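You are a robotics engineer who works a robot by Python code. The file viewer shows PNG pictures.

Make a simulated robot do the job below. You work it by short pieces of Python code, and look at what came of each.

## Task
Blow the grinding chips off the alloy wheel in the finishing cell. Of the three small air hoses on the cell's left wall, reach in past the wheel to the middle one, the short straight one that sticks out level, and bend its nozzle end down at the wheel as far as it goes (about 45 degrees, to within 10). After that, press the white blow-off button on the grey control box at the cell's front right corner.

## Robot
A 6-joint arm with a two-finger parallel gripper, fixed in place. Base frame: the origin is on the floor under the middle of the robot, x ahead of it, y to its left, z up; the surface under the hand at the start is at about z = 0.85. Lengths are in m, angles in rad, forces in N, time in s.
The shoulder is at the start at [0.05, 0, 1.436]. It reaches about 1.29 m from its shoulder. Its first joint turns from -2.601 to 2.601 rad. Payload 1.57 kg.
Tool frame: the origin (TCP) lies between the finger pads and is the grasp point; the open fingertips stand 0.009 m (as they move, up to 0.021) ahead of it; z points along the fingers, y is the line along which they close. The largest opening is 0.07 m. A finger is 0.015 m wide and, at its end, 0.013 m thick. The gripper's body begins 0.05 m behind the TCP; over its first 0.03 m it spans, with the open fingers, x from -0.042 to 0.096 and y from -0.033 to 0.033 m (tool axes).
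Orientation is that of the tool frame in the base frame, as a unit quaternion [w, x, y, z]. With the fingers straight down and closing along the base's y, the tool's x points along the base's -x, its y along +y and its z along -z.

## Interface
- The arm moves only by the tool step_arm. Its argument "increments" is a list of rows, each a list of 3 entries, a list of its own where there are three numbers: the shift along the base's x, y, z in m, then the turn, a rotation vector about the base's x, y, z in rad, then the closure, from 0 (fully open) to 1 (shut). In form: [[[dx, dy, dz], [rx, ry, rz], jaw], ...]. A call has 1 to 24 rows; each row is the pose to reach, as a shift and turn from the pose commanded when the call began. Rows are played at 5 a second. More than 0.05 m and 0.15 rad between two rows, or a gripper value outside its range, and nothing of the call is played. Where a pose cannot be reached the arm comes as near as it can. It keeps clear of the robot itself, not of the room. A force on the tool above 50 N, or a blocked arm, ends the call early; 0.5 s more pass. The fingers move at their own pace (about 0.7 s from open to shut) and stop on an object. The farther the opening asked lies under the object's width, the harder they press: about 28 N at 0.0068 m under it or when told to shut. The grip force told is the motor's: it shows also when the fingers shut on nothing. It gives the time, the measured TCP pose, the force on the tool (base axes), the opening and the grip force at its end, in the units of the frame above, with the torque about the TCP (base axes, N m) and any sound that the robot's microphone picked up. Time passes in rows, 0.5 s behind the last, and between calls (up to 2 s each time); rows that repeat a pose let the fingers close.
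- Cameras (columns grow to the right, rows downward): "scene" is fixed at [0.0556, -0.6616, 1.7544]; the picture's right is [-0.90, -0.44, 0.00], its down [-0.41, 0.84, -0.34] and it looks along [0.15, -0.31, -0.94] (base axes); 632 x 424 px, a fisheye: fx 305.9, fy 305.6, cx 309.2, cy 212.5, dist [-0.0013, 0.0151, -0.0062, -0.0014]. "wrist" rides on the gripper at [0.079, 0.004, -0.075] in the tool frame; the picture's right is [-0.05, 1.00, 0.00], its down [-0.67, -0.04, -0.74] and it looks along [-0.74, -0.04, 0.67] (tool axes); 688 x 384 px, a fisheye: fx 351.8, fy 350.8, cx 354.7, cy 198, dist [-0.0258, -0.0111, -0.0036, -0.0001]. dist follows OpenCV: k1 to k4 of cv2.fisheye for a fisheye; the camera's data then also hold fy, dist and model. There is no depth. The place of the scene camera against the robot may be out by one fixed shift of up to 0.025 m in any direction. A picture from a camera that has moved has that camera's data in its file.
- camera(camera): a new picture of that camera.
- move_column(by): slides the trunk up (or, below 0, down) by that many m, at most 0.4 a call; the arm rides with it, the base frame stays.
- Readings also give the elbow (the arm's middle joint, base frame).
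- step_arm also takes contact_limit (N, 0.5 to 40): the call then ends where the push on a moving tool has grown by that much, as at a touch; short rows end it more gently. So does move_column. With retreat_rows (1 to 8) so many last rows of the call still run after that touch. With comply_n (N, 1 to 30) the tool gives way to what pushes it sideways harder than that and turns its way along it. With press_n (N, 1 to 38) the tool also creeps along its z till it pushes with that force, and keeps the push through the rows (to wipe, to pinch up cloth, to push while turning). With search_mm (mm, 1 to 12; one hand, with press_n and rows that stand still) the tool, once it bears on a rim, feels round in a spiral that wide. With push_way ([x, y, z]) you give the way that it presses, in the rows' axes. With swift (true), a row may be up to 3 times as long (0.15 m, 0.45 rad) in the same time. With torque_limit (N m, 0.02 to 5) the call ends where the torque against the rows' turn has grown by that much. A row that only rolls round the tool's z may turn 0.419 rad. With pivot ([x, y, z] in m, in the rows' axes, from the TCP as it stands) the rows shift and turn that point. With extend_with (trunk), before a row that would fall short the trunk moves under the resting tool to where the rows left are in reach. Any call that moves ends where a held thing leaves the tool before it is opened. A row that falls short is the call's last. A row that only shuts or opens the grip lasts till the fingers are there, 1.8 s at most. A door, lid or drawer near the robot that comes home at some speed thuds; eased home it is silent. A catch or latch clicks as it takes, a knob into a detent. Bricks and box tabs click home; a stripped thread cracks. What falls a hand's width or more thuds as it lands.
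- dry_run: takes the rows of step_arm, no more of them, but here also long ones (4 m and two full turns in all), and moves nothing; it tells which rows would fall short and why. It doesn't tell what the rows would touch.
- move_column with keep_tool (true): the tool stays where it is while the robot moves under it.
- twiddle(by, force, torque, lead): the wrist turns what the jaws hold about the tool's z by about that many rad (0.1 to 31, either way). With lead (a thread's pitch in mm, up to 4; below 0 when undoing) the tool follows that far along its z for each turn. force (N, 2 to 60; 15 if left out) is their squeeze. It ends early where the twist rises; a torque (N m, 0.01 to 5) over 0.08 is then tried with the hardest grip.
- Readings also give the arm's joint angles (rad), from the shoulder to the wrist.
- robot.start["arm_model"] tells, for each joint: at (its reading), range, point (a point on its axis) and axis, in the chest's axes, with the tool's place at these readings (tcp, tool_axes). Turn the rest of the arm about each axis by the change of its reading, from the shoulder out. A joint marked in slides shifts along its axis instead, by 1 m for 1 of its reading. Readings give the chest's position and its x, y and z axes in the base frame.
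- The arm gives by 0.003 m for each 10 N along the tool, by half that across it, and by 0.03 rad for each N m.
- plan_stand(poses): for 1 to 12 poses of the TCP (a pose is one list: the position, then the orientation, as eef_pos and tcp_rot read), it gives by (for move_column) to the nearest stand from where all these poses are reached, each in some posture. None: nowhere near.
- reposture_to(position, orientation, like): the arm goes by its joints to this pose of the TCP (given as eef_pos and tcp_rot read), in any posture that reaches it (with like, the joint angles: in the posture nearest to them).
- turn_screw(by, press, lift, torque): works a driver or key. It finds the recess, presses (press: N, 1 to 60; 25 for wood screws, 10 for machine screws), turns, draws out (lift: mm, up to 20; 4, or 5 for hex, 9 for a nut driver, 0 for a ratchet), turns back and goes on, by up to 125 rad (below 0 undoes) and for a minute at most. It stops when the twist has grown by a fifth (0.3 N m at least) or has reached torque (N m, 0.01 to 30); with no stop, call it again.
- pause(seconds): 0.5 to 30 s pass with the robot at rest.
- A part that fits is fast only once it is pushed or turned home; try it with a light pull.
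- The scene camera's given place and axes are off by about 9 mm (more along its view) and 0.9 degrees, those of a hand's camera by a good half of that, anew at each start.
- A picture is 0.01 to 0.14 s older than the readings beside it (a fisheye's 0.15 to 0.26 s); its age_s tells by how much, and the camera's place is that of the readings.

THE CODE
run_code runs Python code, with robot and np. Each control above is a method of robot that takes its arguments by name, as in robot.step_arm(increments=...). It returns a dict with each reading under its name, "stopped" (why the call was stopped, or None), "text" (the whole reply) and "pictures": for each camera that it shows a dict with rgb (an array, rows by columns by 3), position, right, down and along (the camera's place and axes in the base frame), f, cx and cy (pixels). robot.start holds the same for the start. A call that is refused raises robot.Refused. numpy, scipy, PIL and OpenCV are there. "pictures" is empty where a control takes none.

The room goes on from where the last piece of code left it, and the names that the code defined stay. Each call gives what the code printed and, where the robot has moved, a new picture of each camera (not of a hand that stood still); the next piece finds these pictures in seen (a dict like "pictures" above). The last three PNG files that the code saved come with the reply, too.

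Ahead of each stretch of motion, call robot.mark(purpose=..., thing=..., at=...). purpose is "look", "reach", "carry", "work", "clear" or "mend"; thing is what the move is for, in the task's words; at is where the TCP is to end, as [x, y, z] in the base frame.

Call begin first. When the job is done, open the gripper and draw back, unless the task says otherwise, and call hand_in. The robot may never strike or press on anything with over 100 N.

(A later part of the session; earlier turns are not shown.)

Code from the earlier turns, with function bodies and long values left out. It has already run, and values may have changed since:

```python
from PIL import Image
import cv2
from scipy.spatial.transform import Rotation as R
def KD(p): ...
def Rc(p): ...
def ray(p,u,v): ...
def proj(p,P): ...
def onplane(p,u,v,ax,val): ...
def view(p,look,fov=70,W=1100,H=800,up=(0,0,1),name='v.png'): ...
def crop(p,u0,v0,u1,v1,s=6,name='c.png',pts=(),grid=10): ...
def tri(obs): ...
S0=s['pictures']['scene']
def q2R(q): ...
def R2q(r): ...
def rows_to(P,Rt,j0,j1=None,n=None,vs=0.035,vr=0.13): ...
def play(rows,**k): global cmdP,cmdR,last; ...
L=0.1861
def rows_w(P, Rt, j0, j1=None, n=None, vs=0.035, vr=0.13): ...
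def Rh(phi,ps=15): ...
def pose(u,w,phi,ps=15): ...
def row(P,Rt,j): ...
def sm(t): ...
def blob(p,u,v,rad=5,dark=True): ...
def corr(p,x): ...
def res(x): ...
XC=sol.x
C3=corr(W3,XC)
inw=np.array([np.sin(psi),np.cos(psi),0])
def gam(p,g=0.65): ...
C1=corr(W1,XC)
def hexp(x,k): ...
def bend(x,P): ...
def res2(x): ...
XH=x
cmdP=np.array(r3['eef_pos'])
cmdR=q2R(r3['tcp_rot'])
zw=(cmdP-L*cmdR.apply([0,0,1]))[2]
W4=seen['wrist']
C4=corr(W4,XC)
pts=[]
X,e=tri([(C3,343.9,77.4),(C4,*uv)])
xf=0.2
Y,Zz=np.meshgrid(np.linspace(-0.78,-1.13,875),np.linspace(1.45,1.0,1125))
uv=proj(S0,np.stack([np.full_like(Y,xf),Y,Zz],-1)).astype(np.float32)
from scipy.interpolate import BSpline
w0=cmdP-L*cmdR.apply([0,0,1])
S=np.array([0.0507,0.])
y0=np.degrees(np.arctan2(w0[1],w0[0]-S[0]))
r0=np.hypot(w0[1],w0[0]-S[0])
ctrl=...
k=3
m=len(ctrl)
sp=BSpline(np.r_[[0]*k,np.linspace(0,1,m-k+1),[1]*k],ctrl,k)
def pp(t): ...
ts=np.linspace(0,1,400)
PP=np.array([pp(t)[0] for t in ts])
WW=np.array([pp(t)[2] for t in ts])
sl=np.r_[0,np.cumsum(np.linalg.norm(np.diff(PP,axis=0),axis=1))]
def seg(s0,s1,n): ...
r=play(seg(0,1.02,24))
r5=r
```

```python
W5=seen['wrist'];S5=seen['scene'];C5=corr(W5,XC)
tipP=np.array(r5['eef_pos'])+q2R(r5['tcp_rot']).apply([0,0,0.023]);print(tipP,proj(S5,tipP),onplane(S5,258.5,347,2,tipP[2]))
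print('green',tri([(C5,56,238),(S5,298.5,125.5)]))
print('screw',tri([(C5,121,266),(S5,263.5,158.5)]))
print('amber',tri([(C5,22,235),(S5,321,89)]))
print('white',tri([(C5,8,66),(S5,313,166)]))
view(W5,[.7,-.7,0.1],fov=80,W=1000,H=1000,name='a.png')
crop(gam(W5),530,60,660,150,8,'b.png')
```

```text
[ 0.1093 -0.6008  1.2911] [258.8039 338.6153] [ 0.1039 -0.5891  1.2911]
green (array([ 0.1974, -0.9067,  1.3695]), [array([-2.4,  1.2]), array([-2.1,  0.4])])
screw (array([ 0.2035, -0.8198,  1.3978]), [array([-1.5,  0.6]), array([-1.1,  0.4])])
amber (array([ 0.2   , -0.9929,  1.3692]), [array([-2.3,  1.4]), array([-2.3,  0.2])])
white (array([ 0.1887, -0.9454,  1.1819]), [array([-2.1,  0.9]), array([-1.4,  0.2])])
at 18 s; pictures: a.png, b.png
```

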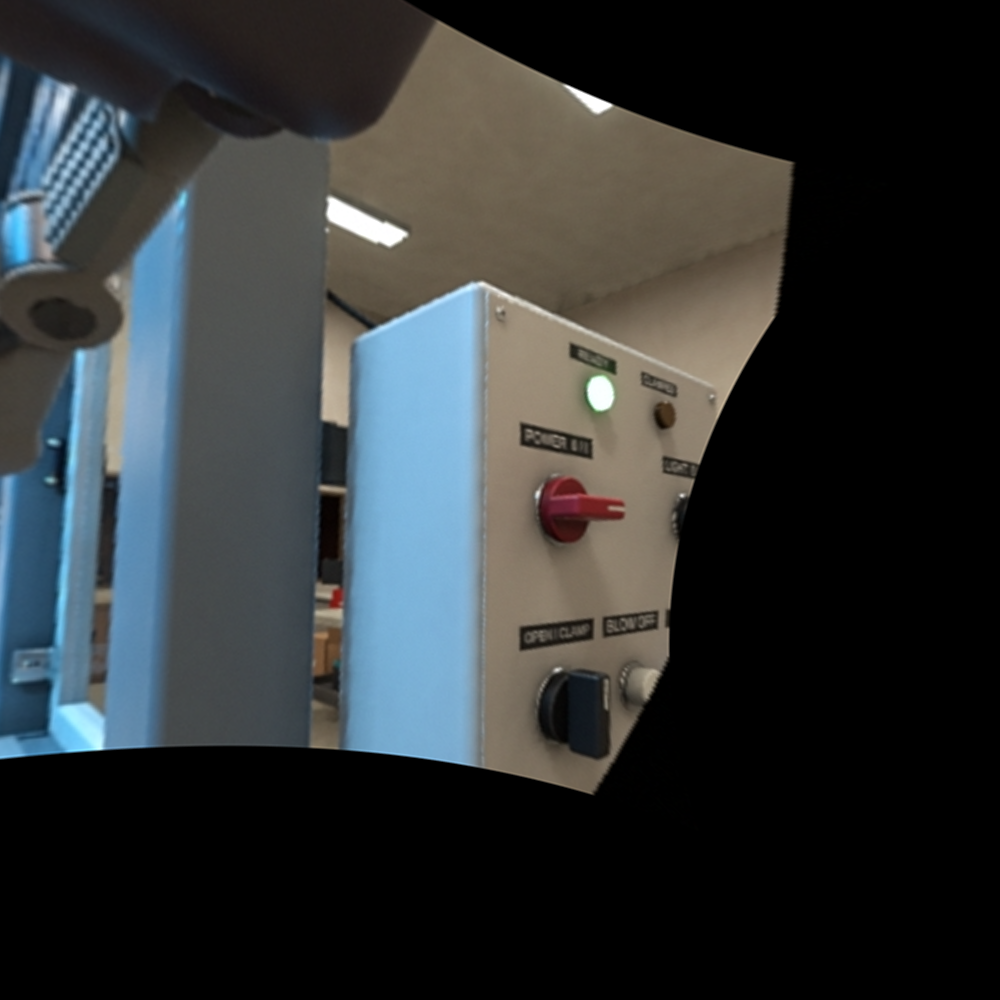

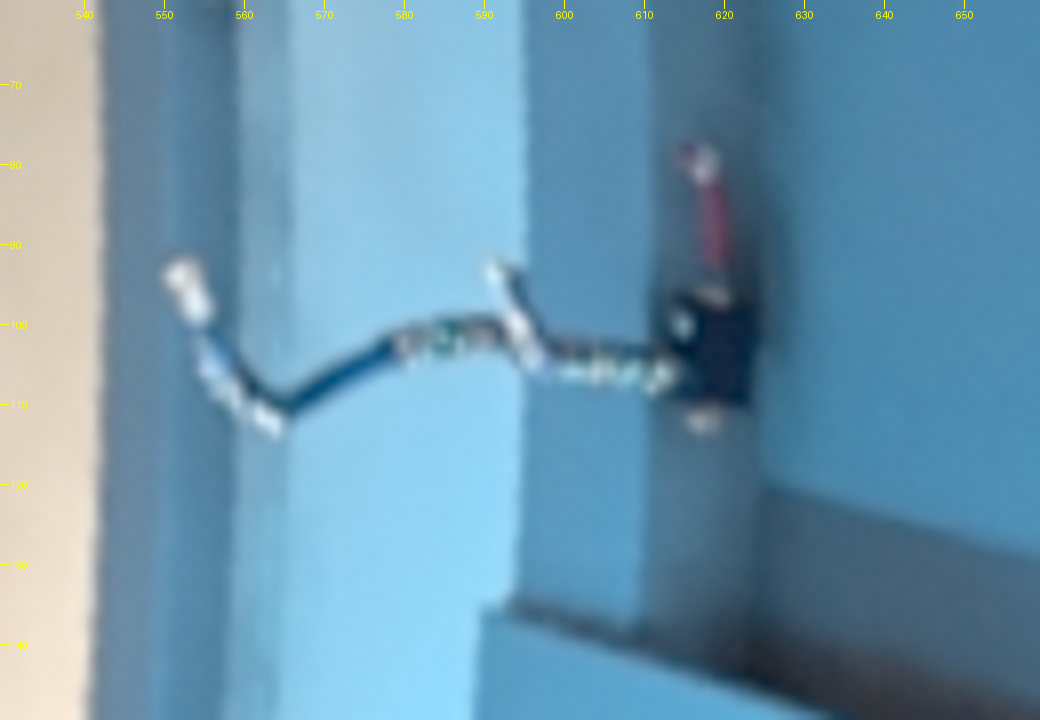

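```python
RB=Rh(10,90);A=cmdP.copy();n=11;rows=[];Rs=cmdR;rv=(RB*Rs.inv()).as_rotvec()
w=np.minimum(1,np.minimum(np.arange(n)+.7,n-np.arange(n)-.3)/2.5)
for t in np.cumsum(w)/w.sum():
    Rt=R.from_rotvec(rv*t)*Rs
    P=(1-t)**2*A+2*t*(1-t)*np.array([0.02,-0.76,0])+t*t*np.array([0.08,-0.947,0]);P[2]=zw+L*Rt.apply([0,0,1])[2]
    rows.append(row(P,Rt,1))
d=robot.dry_run(increments=rows)['text'];print(d)
if d.startswith('every'):
    robot.mark(purpose='reach',thing='white blow-off button',at=(P+[0,0,-0.178]).tolist())
    r=play(rows);r6=r;W6=r['pictures'].get('wrist');S6=r['pictures'].get('scene')
    if r['stopped'] is None:
        r=robot.move_column(by=-0.178);print(r['text']);r7=r
```

```text
every row is in reach
clock: 20.6
eef_pos: [0.0797, -0.9485, 1.3619]
tcp_rot: [0.643, 0.001, 0.766, -0.001]
contact_force: [-1.2, -0.3, -1.3]
wrist_torque: [0.01, -0.02, 0.0]
width: 0.0
gripper_force: 23.0
joint angles: [1.731, 0.0, 0.23, 0.25, 1.393, -1.73, -1.6]
elbow: [-0.0869, -0.8495, 1.3936]
joints allow a turn about the tool's z of: [4.538, -1.396]
trunk travel left (down, up): [-0.888, 0.082]
chest position: [-0.0, -0.0005, 1.394]
chest axes: [[1.0, 0.0, 0.0002], [0.0, 1.0, 0.0001], [-0.0002, -0.0001, 1.0]]
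clock: 23.1
eef_pos: [0.079, -0.9477, 1.1831]
tcp_rot: [0.645, 0.0, 0.764, 0.002]
contact_force: [-0.8, -0.1, -0.6]
wrist_torque: [-0.04, 0.0, -0.02]
width: 0.0
gripper_force: 22.9
joint angles: [1.731, 0.0, 0.23, 0.25, 1.4, -1.73, -1.595]
elbow: [-0.0875, -0.8477, 1.2158]
trunk travel left (down, up): [-0.71, 0.26]
chest position: [-0.0004, 0.0002, 1.215]
chest axes: [[1.0, 0.0, 0.0002], [0.0, 1.0, 0.0], [-0.0002, 0.0, 1.0]]
at 23 s; pictures: scene, wrist
```

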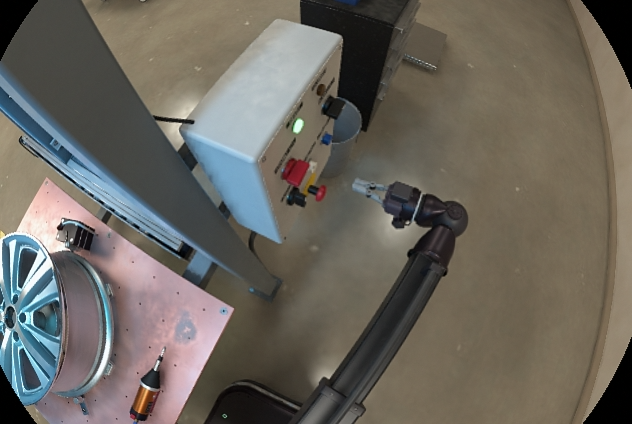

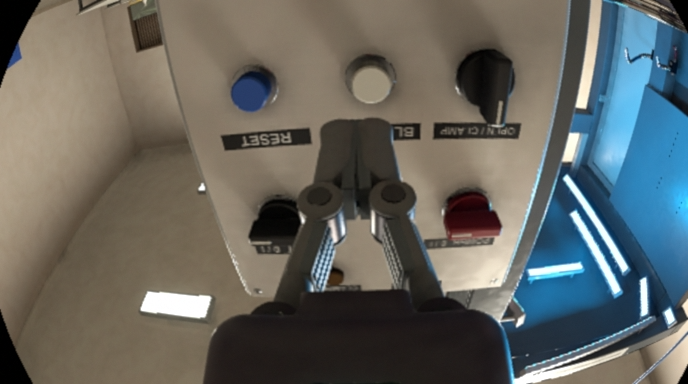

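```python
W7=seen['wrist'];S7=seen['scene'];C7=corr(W7,XC)
crop(W7,330,35,540,300,5,'a.png');crop(W5,0,10,140,290,4,'b.png')
ob={'screw':[(C5,121,266),(C7,495,280)],'amber':[(C5,22,235),(C7,334,276)],'lab1':[(C5,72,69),(C7,521,123)],'lab2':[(C5,73,82),(C7,519,138.5)],'lab3':[(C5,35,85),(C7,433.5,122.5)],'lab4':[(C5,30,88),(C7,420,123)]}
for k,o in ob.items():print(k,tri(o))
for xx in (0.175,0.18,0.185,0.19,0.2,0.205):print(xx,onplane(C7,372,85,0,xx),onplane(C7,371,77,0,xx))
```

```text
screw (array([ 0.2019, -0.8177,  1.398 ]), [array([-0.7,  1.6]), array([ 0.4, -1.6])])
amber (array([ 0.1959, -0.9801,  1.3669]), [array([-0.5,  1.1]), array([ 0.4, -1.5])])
lab1 (array([ 0.2007, -0.8321,  1.2199]), [array([-0.7,  1.9]), array([ 0.9, -2.1])])
lab2 (array([ 0.2004, -0.8316,  1.2319]), [array([-0.9,  2.5]), array([ 1.2, -2.7])])
lab3 (array([ 0.2012, -0.8975,  1.2185]), [array([-1. ,  2.5]), array([ 1.4, -3.4])])
lab4 (array([ 0.2006, -0.9071,  1.2187]), [array([-0.8,  2.1]), array([ 1.2, -3. ])])
0.175 [ 0.175  -0.9395  1.1832] [ 0.175  -0.9399  1.1784]
0.18 [ 0.18   -0.9394  1.185 ] [ 0.18   -0.9397  1.1801]
0.185 [ 0.185  -0.9393  1.1868] [ 0.185  -0.9396  1.1817]
0.19 [ 0.19   -0.9392  1.1886] [ 0.19   -0.9395  1.1834]
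0.2 [ 0.2    -0.9389  1.1921] [ 0.2    -0.9393  1.1867]
0.205 [ 0.205  -0.9388  1.1939] [ 0.205  -0.9392  1.1883]
at 23 s; pictures: a.png, b.png
```

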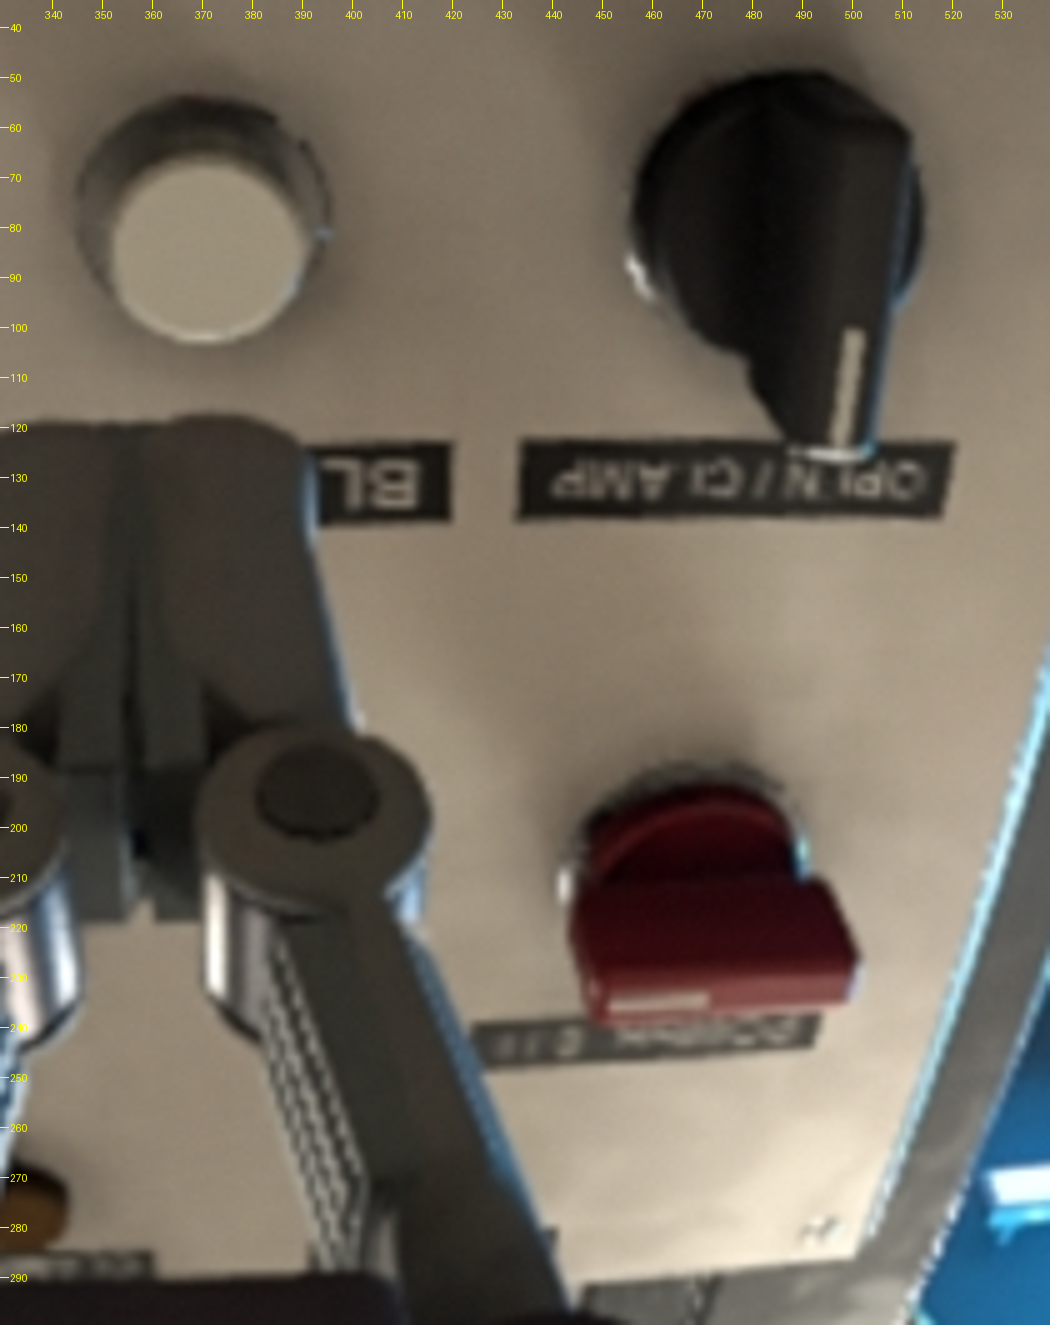

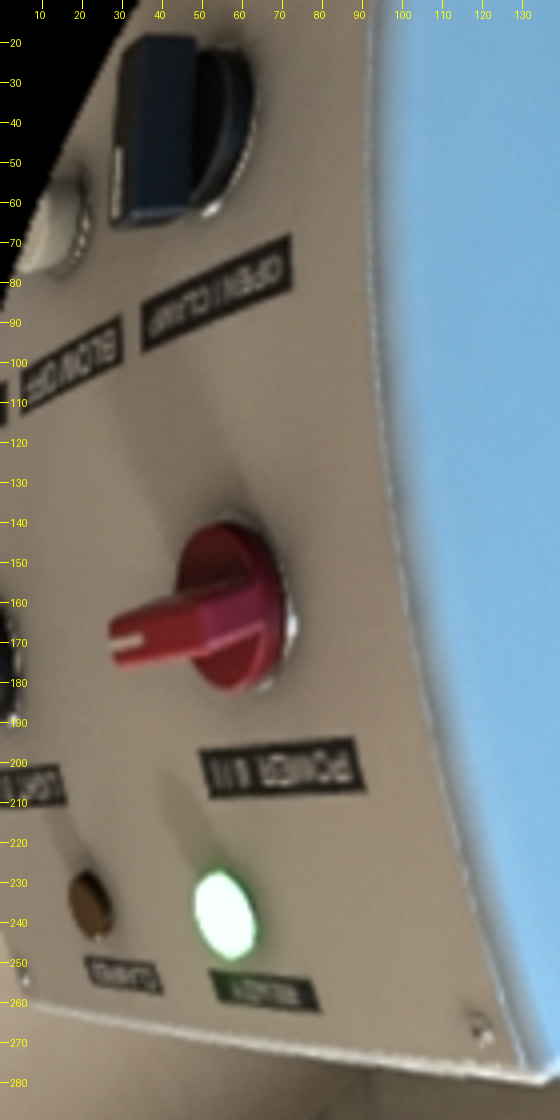

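```python
cmdP=cmdP+[0,0,-0.178];zw-=0.178
RC=Rh(8.4,90);P=np.array([0.149,-0.9398,zw-L*np.sin(np.radians(8.4))]);print(P,cmdP)
rows=rows_w(P,RC,1,n=6)
d=robot.dry_run(increments=rows)['text'];print(d)
if d.startswith('every'):
    robot.mark(purpose='reach',thing='white blow-off button',at=P.tolist())
    r=play(rows);r8=r;W8=robot.camera(camera='wrist')['pictures']['wrist']
    crop(W8,290,70,430,200,6,'a.png')
```

```text
[ 0.149  -0.9398  1.1887] [ 0.08   -0.947   1.1835]
every row is in reach
clock: 25.5
eef_pos: [0.1476, -0.9391, 1.1885]
tcp_rot: [0.654, 0.0, 0.756, 0.002]
contact_force: [-1.7, -0.2, -0.2]
wrist_torque: [0.02, -0.02, -0.01]
width: 0.0
gripper_force: 23.0
joint angles: [1.662, 0.0, 0.222, 0.243, 1.424, -1.662, -1.581]
elbow: [-0.0256, -0.8402, 1.2168]
joints allow a turn about the tool's z of: [4.538, -1.396]
trunk travel left (down, up): [-0.71, 0.26]
chest position: [-0.0002, -0.0002, 1.2153]
chest axes: [[1.0, 0.0, 0.0003], [0.0, 1.0, 0.0], [-0.0003, 0.0, 1.0]]
at 25 s; pictures: scene, wrist, a.png
```

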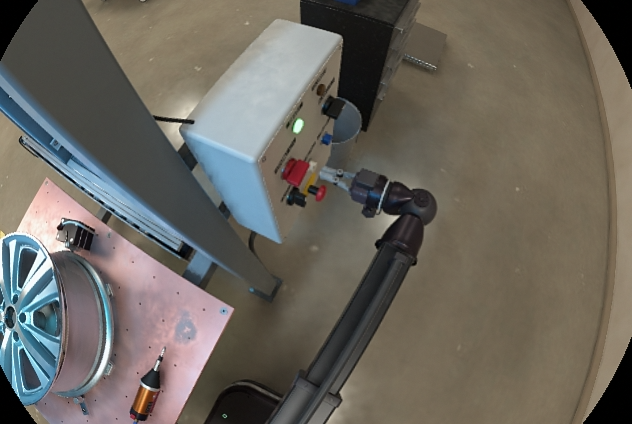

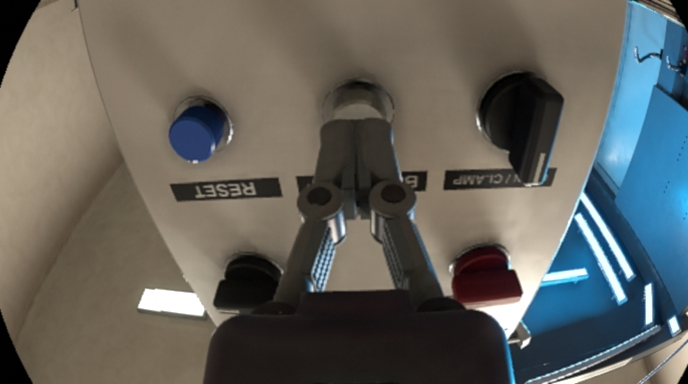

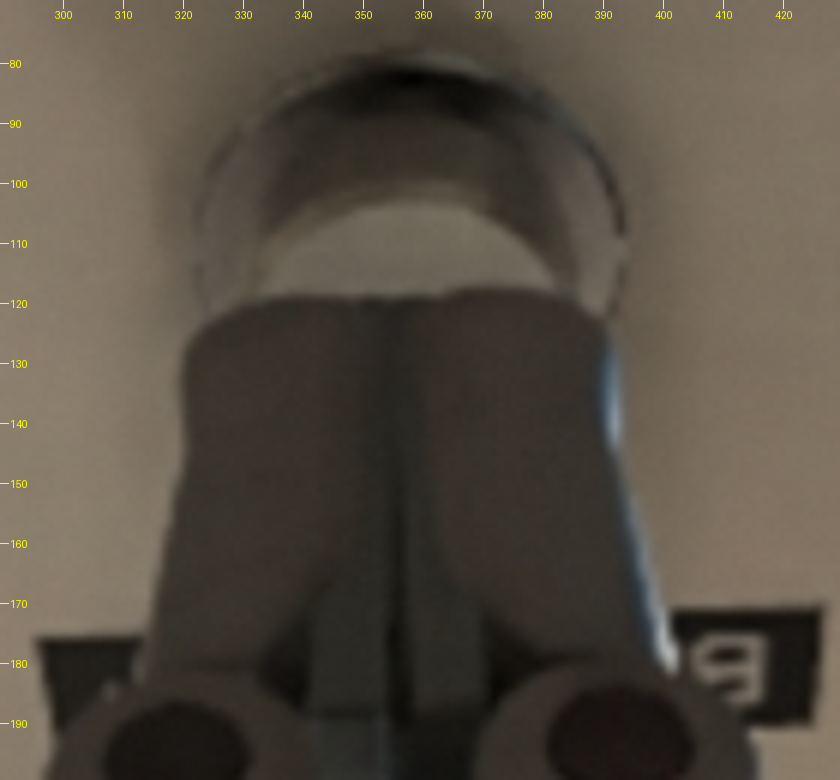

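```python
C8=corr(W8,XC)
print('lower edge of face',tri([(C7,370,67),(C8,357,103)]),'blue',tri([(C7,249,94),(C8,190,139)]),'label',tri([(C7,420,123),(C8,427,170.5)]))
robot.mark(purpose='work',thing='white blow-off button',at=[0.170,-0.9398,1.1887])
xs=[0.004,0.007]+list(np.arange(0.009,0.0285,0.0015))
r=play([[[float(a),0,0],[0,0,0],1] for a in xs],contact_limit=14);r9=r
```

```text
lower edge of face (array([ 0.1942, -0.9392,  1.1784]), [array([0.9, 0.3]), array([-1.3, -0.4])]) blue (array([ 0.1903, -1.0158,  1.1868]), [array([-0.6, -0.7]), array([0.9, 1. ])]) label (array([ 0.2066, -0.9059,  1.2238]), [array([ 1.2, -0.2]), array([-1.6,  0.2])])
clock: 29.4
eef_pos: [0.1672, -0.9391, 1.1881]
tcp_rot: [0.654, 0.0, 0.756, 0.001]
contact_force: [-4.2, 0.3, 0.2]
wrist_torque: [0.01, -0.04, 0.02]
width: 0.0
gripper_force: 22.0
joint angles: [1.641, 0.0, 0.222, 0.241, 1.426, -1.642, -1.58]
elbow: [-0.0116, -0.8452, 1.2165]
joints allow a turn about the tool's z of: [4.538, -1.396]
trunk travel left (down, up): [-0.711, 0.259]
chest position: [-0.0006, -0.0003, 1.2153]
chest axes: [[1.0, 0.0, 0.0006], [0.0, 1.0, 0.0001], [-0.0006, -0.0001, 1.0]]
heard: click
stopped in row 16: the force on the tool changed by as much as was asked; the commanded pose now lies on the row's line, as far along as the tool got
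at 29 s; pictures: scene, wrist
```

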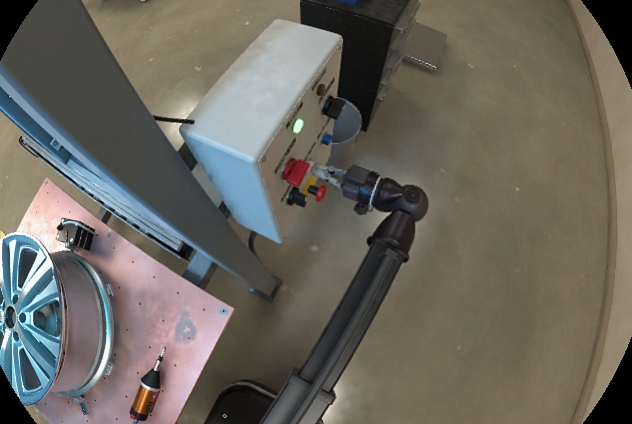

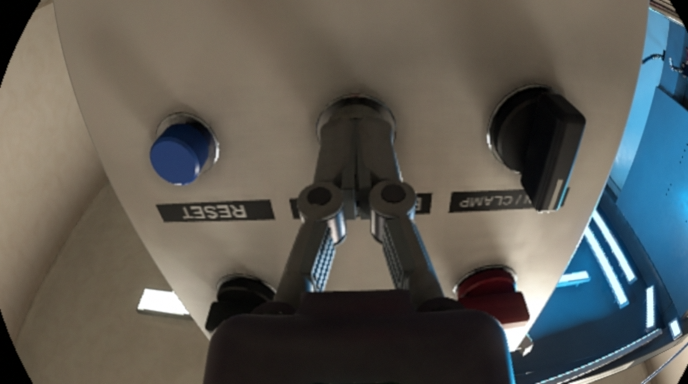

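```python
robot.mark(purpose='clear',thing='white blow-off button',at=(cmdP+[-0.13,0,0]).tolist())
r=play([[[-a,0,0],[0,0,0],j] for a,j in zip([0.008,0.025,0.05,0.078,0.104,0.122,0.13],[1,1,1,0.7,0.35,0,0])])
W9=robot.camera(camera='wrist')['pictures']['wrist'];C9=corr(W9,XC)
pts=[]
for th in (0,25,35,45,55):
    y=XH.copy();y[7]=np.radians(th);y[6]=0.059;y[8]=0;pts.append(proj(C9,bend(y,y[:3])))
pts.append(proj(C9,XH[:3]+inw*0.059));u,v=map(int,pts[-1])
crop(W9,u-50,max(0,v-35),min(688,u+30),v+25,12,'a.png',pts=pts)
```

```text
clock: 31.3
eef_pos: [0.0384, -0.9404, 1.1887]
tcp_rot: [0.653, 0.002, 0.757, 0.001]
contact_force: [0.2, 1.1, 0.3]
wrist_torque: [0.01, -0.01, 0.0]
width: 0.0696
gripper_force: 0.0
joint angles: [1.775, 0.0, 0.23, 0.25, 1.421, -1.773, -1.599]
elbow: [-0.1267, -0.8414, 1.2156]
joints allow a turn about the tool's z of: [4.538, -1.396]
trunk travel left (down, up): [-0.711, 0.259]
chest position: [-0.0003, -0.0003, 1.2153]
chest axes: [[1.0, 0.0, 0.0003], [0.0, 1.0, 0.0], [-0.0003, 0.0, 1.0]]
at 31 s; pictures: scene, wrist, a.png
```

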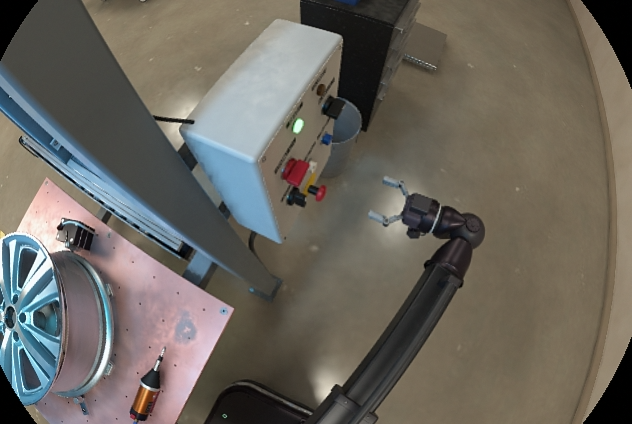

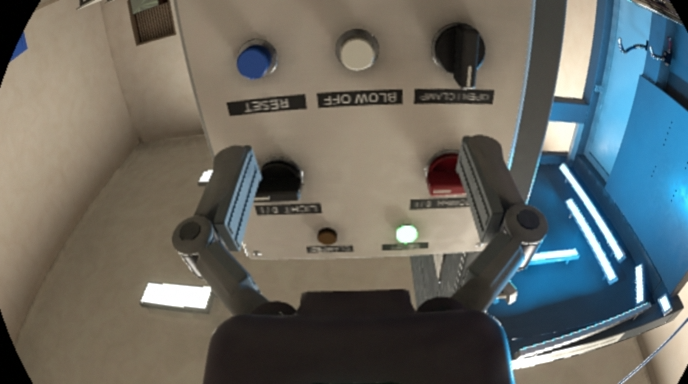

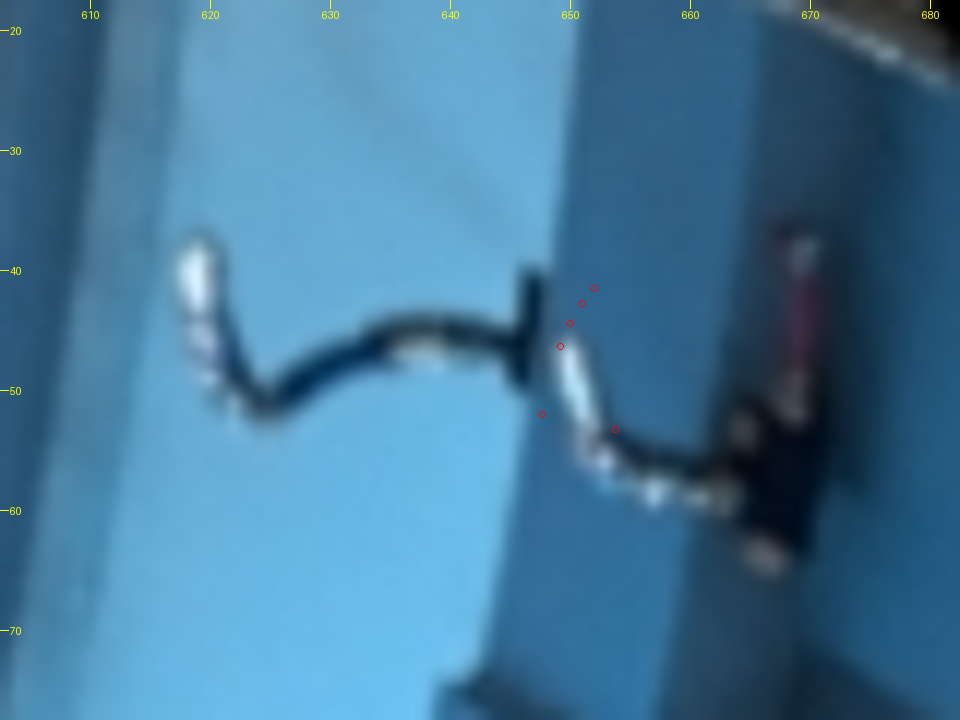

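Request:
hand_in()

```text
Handed in.
```

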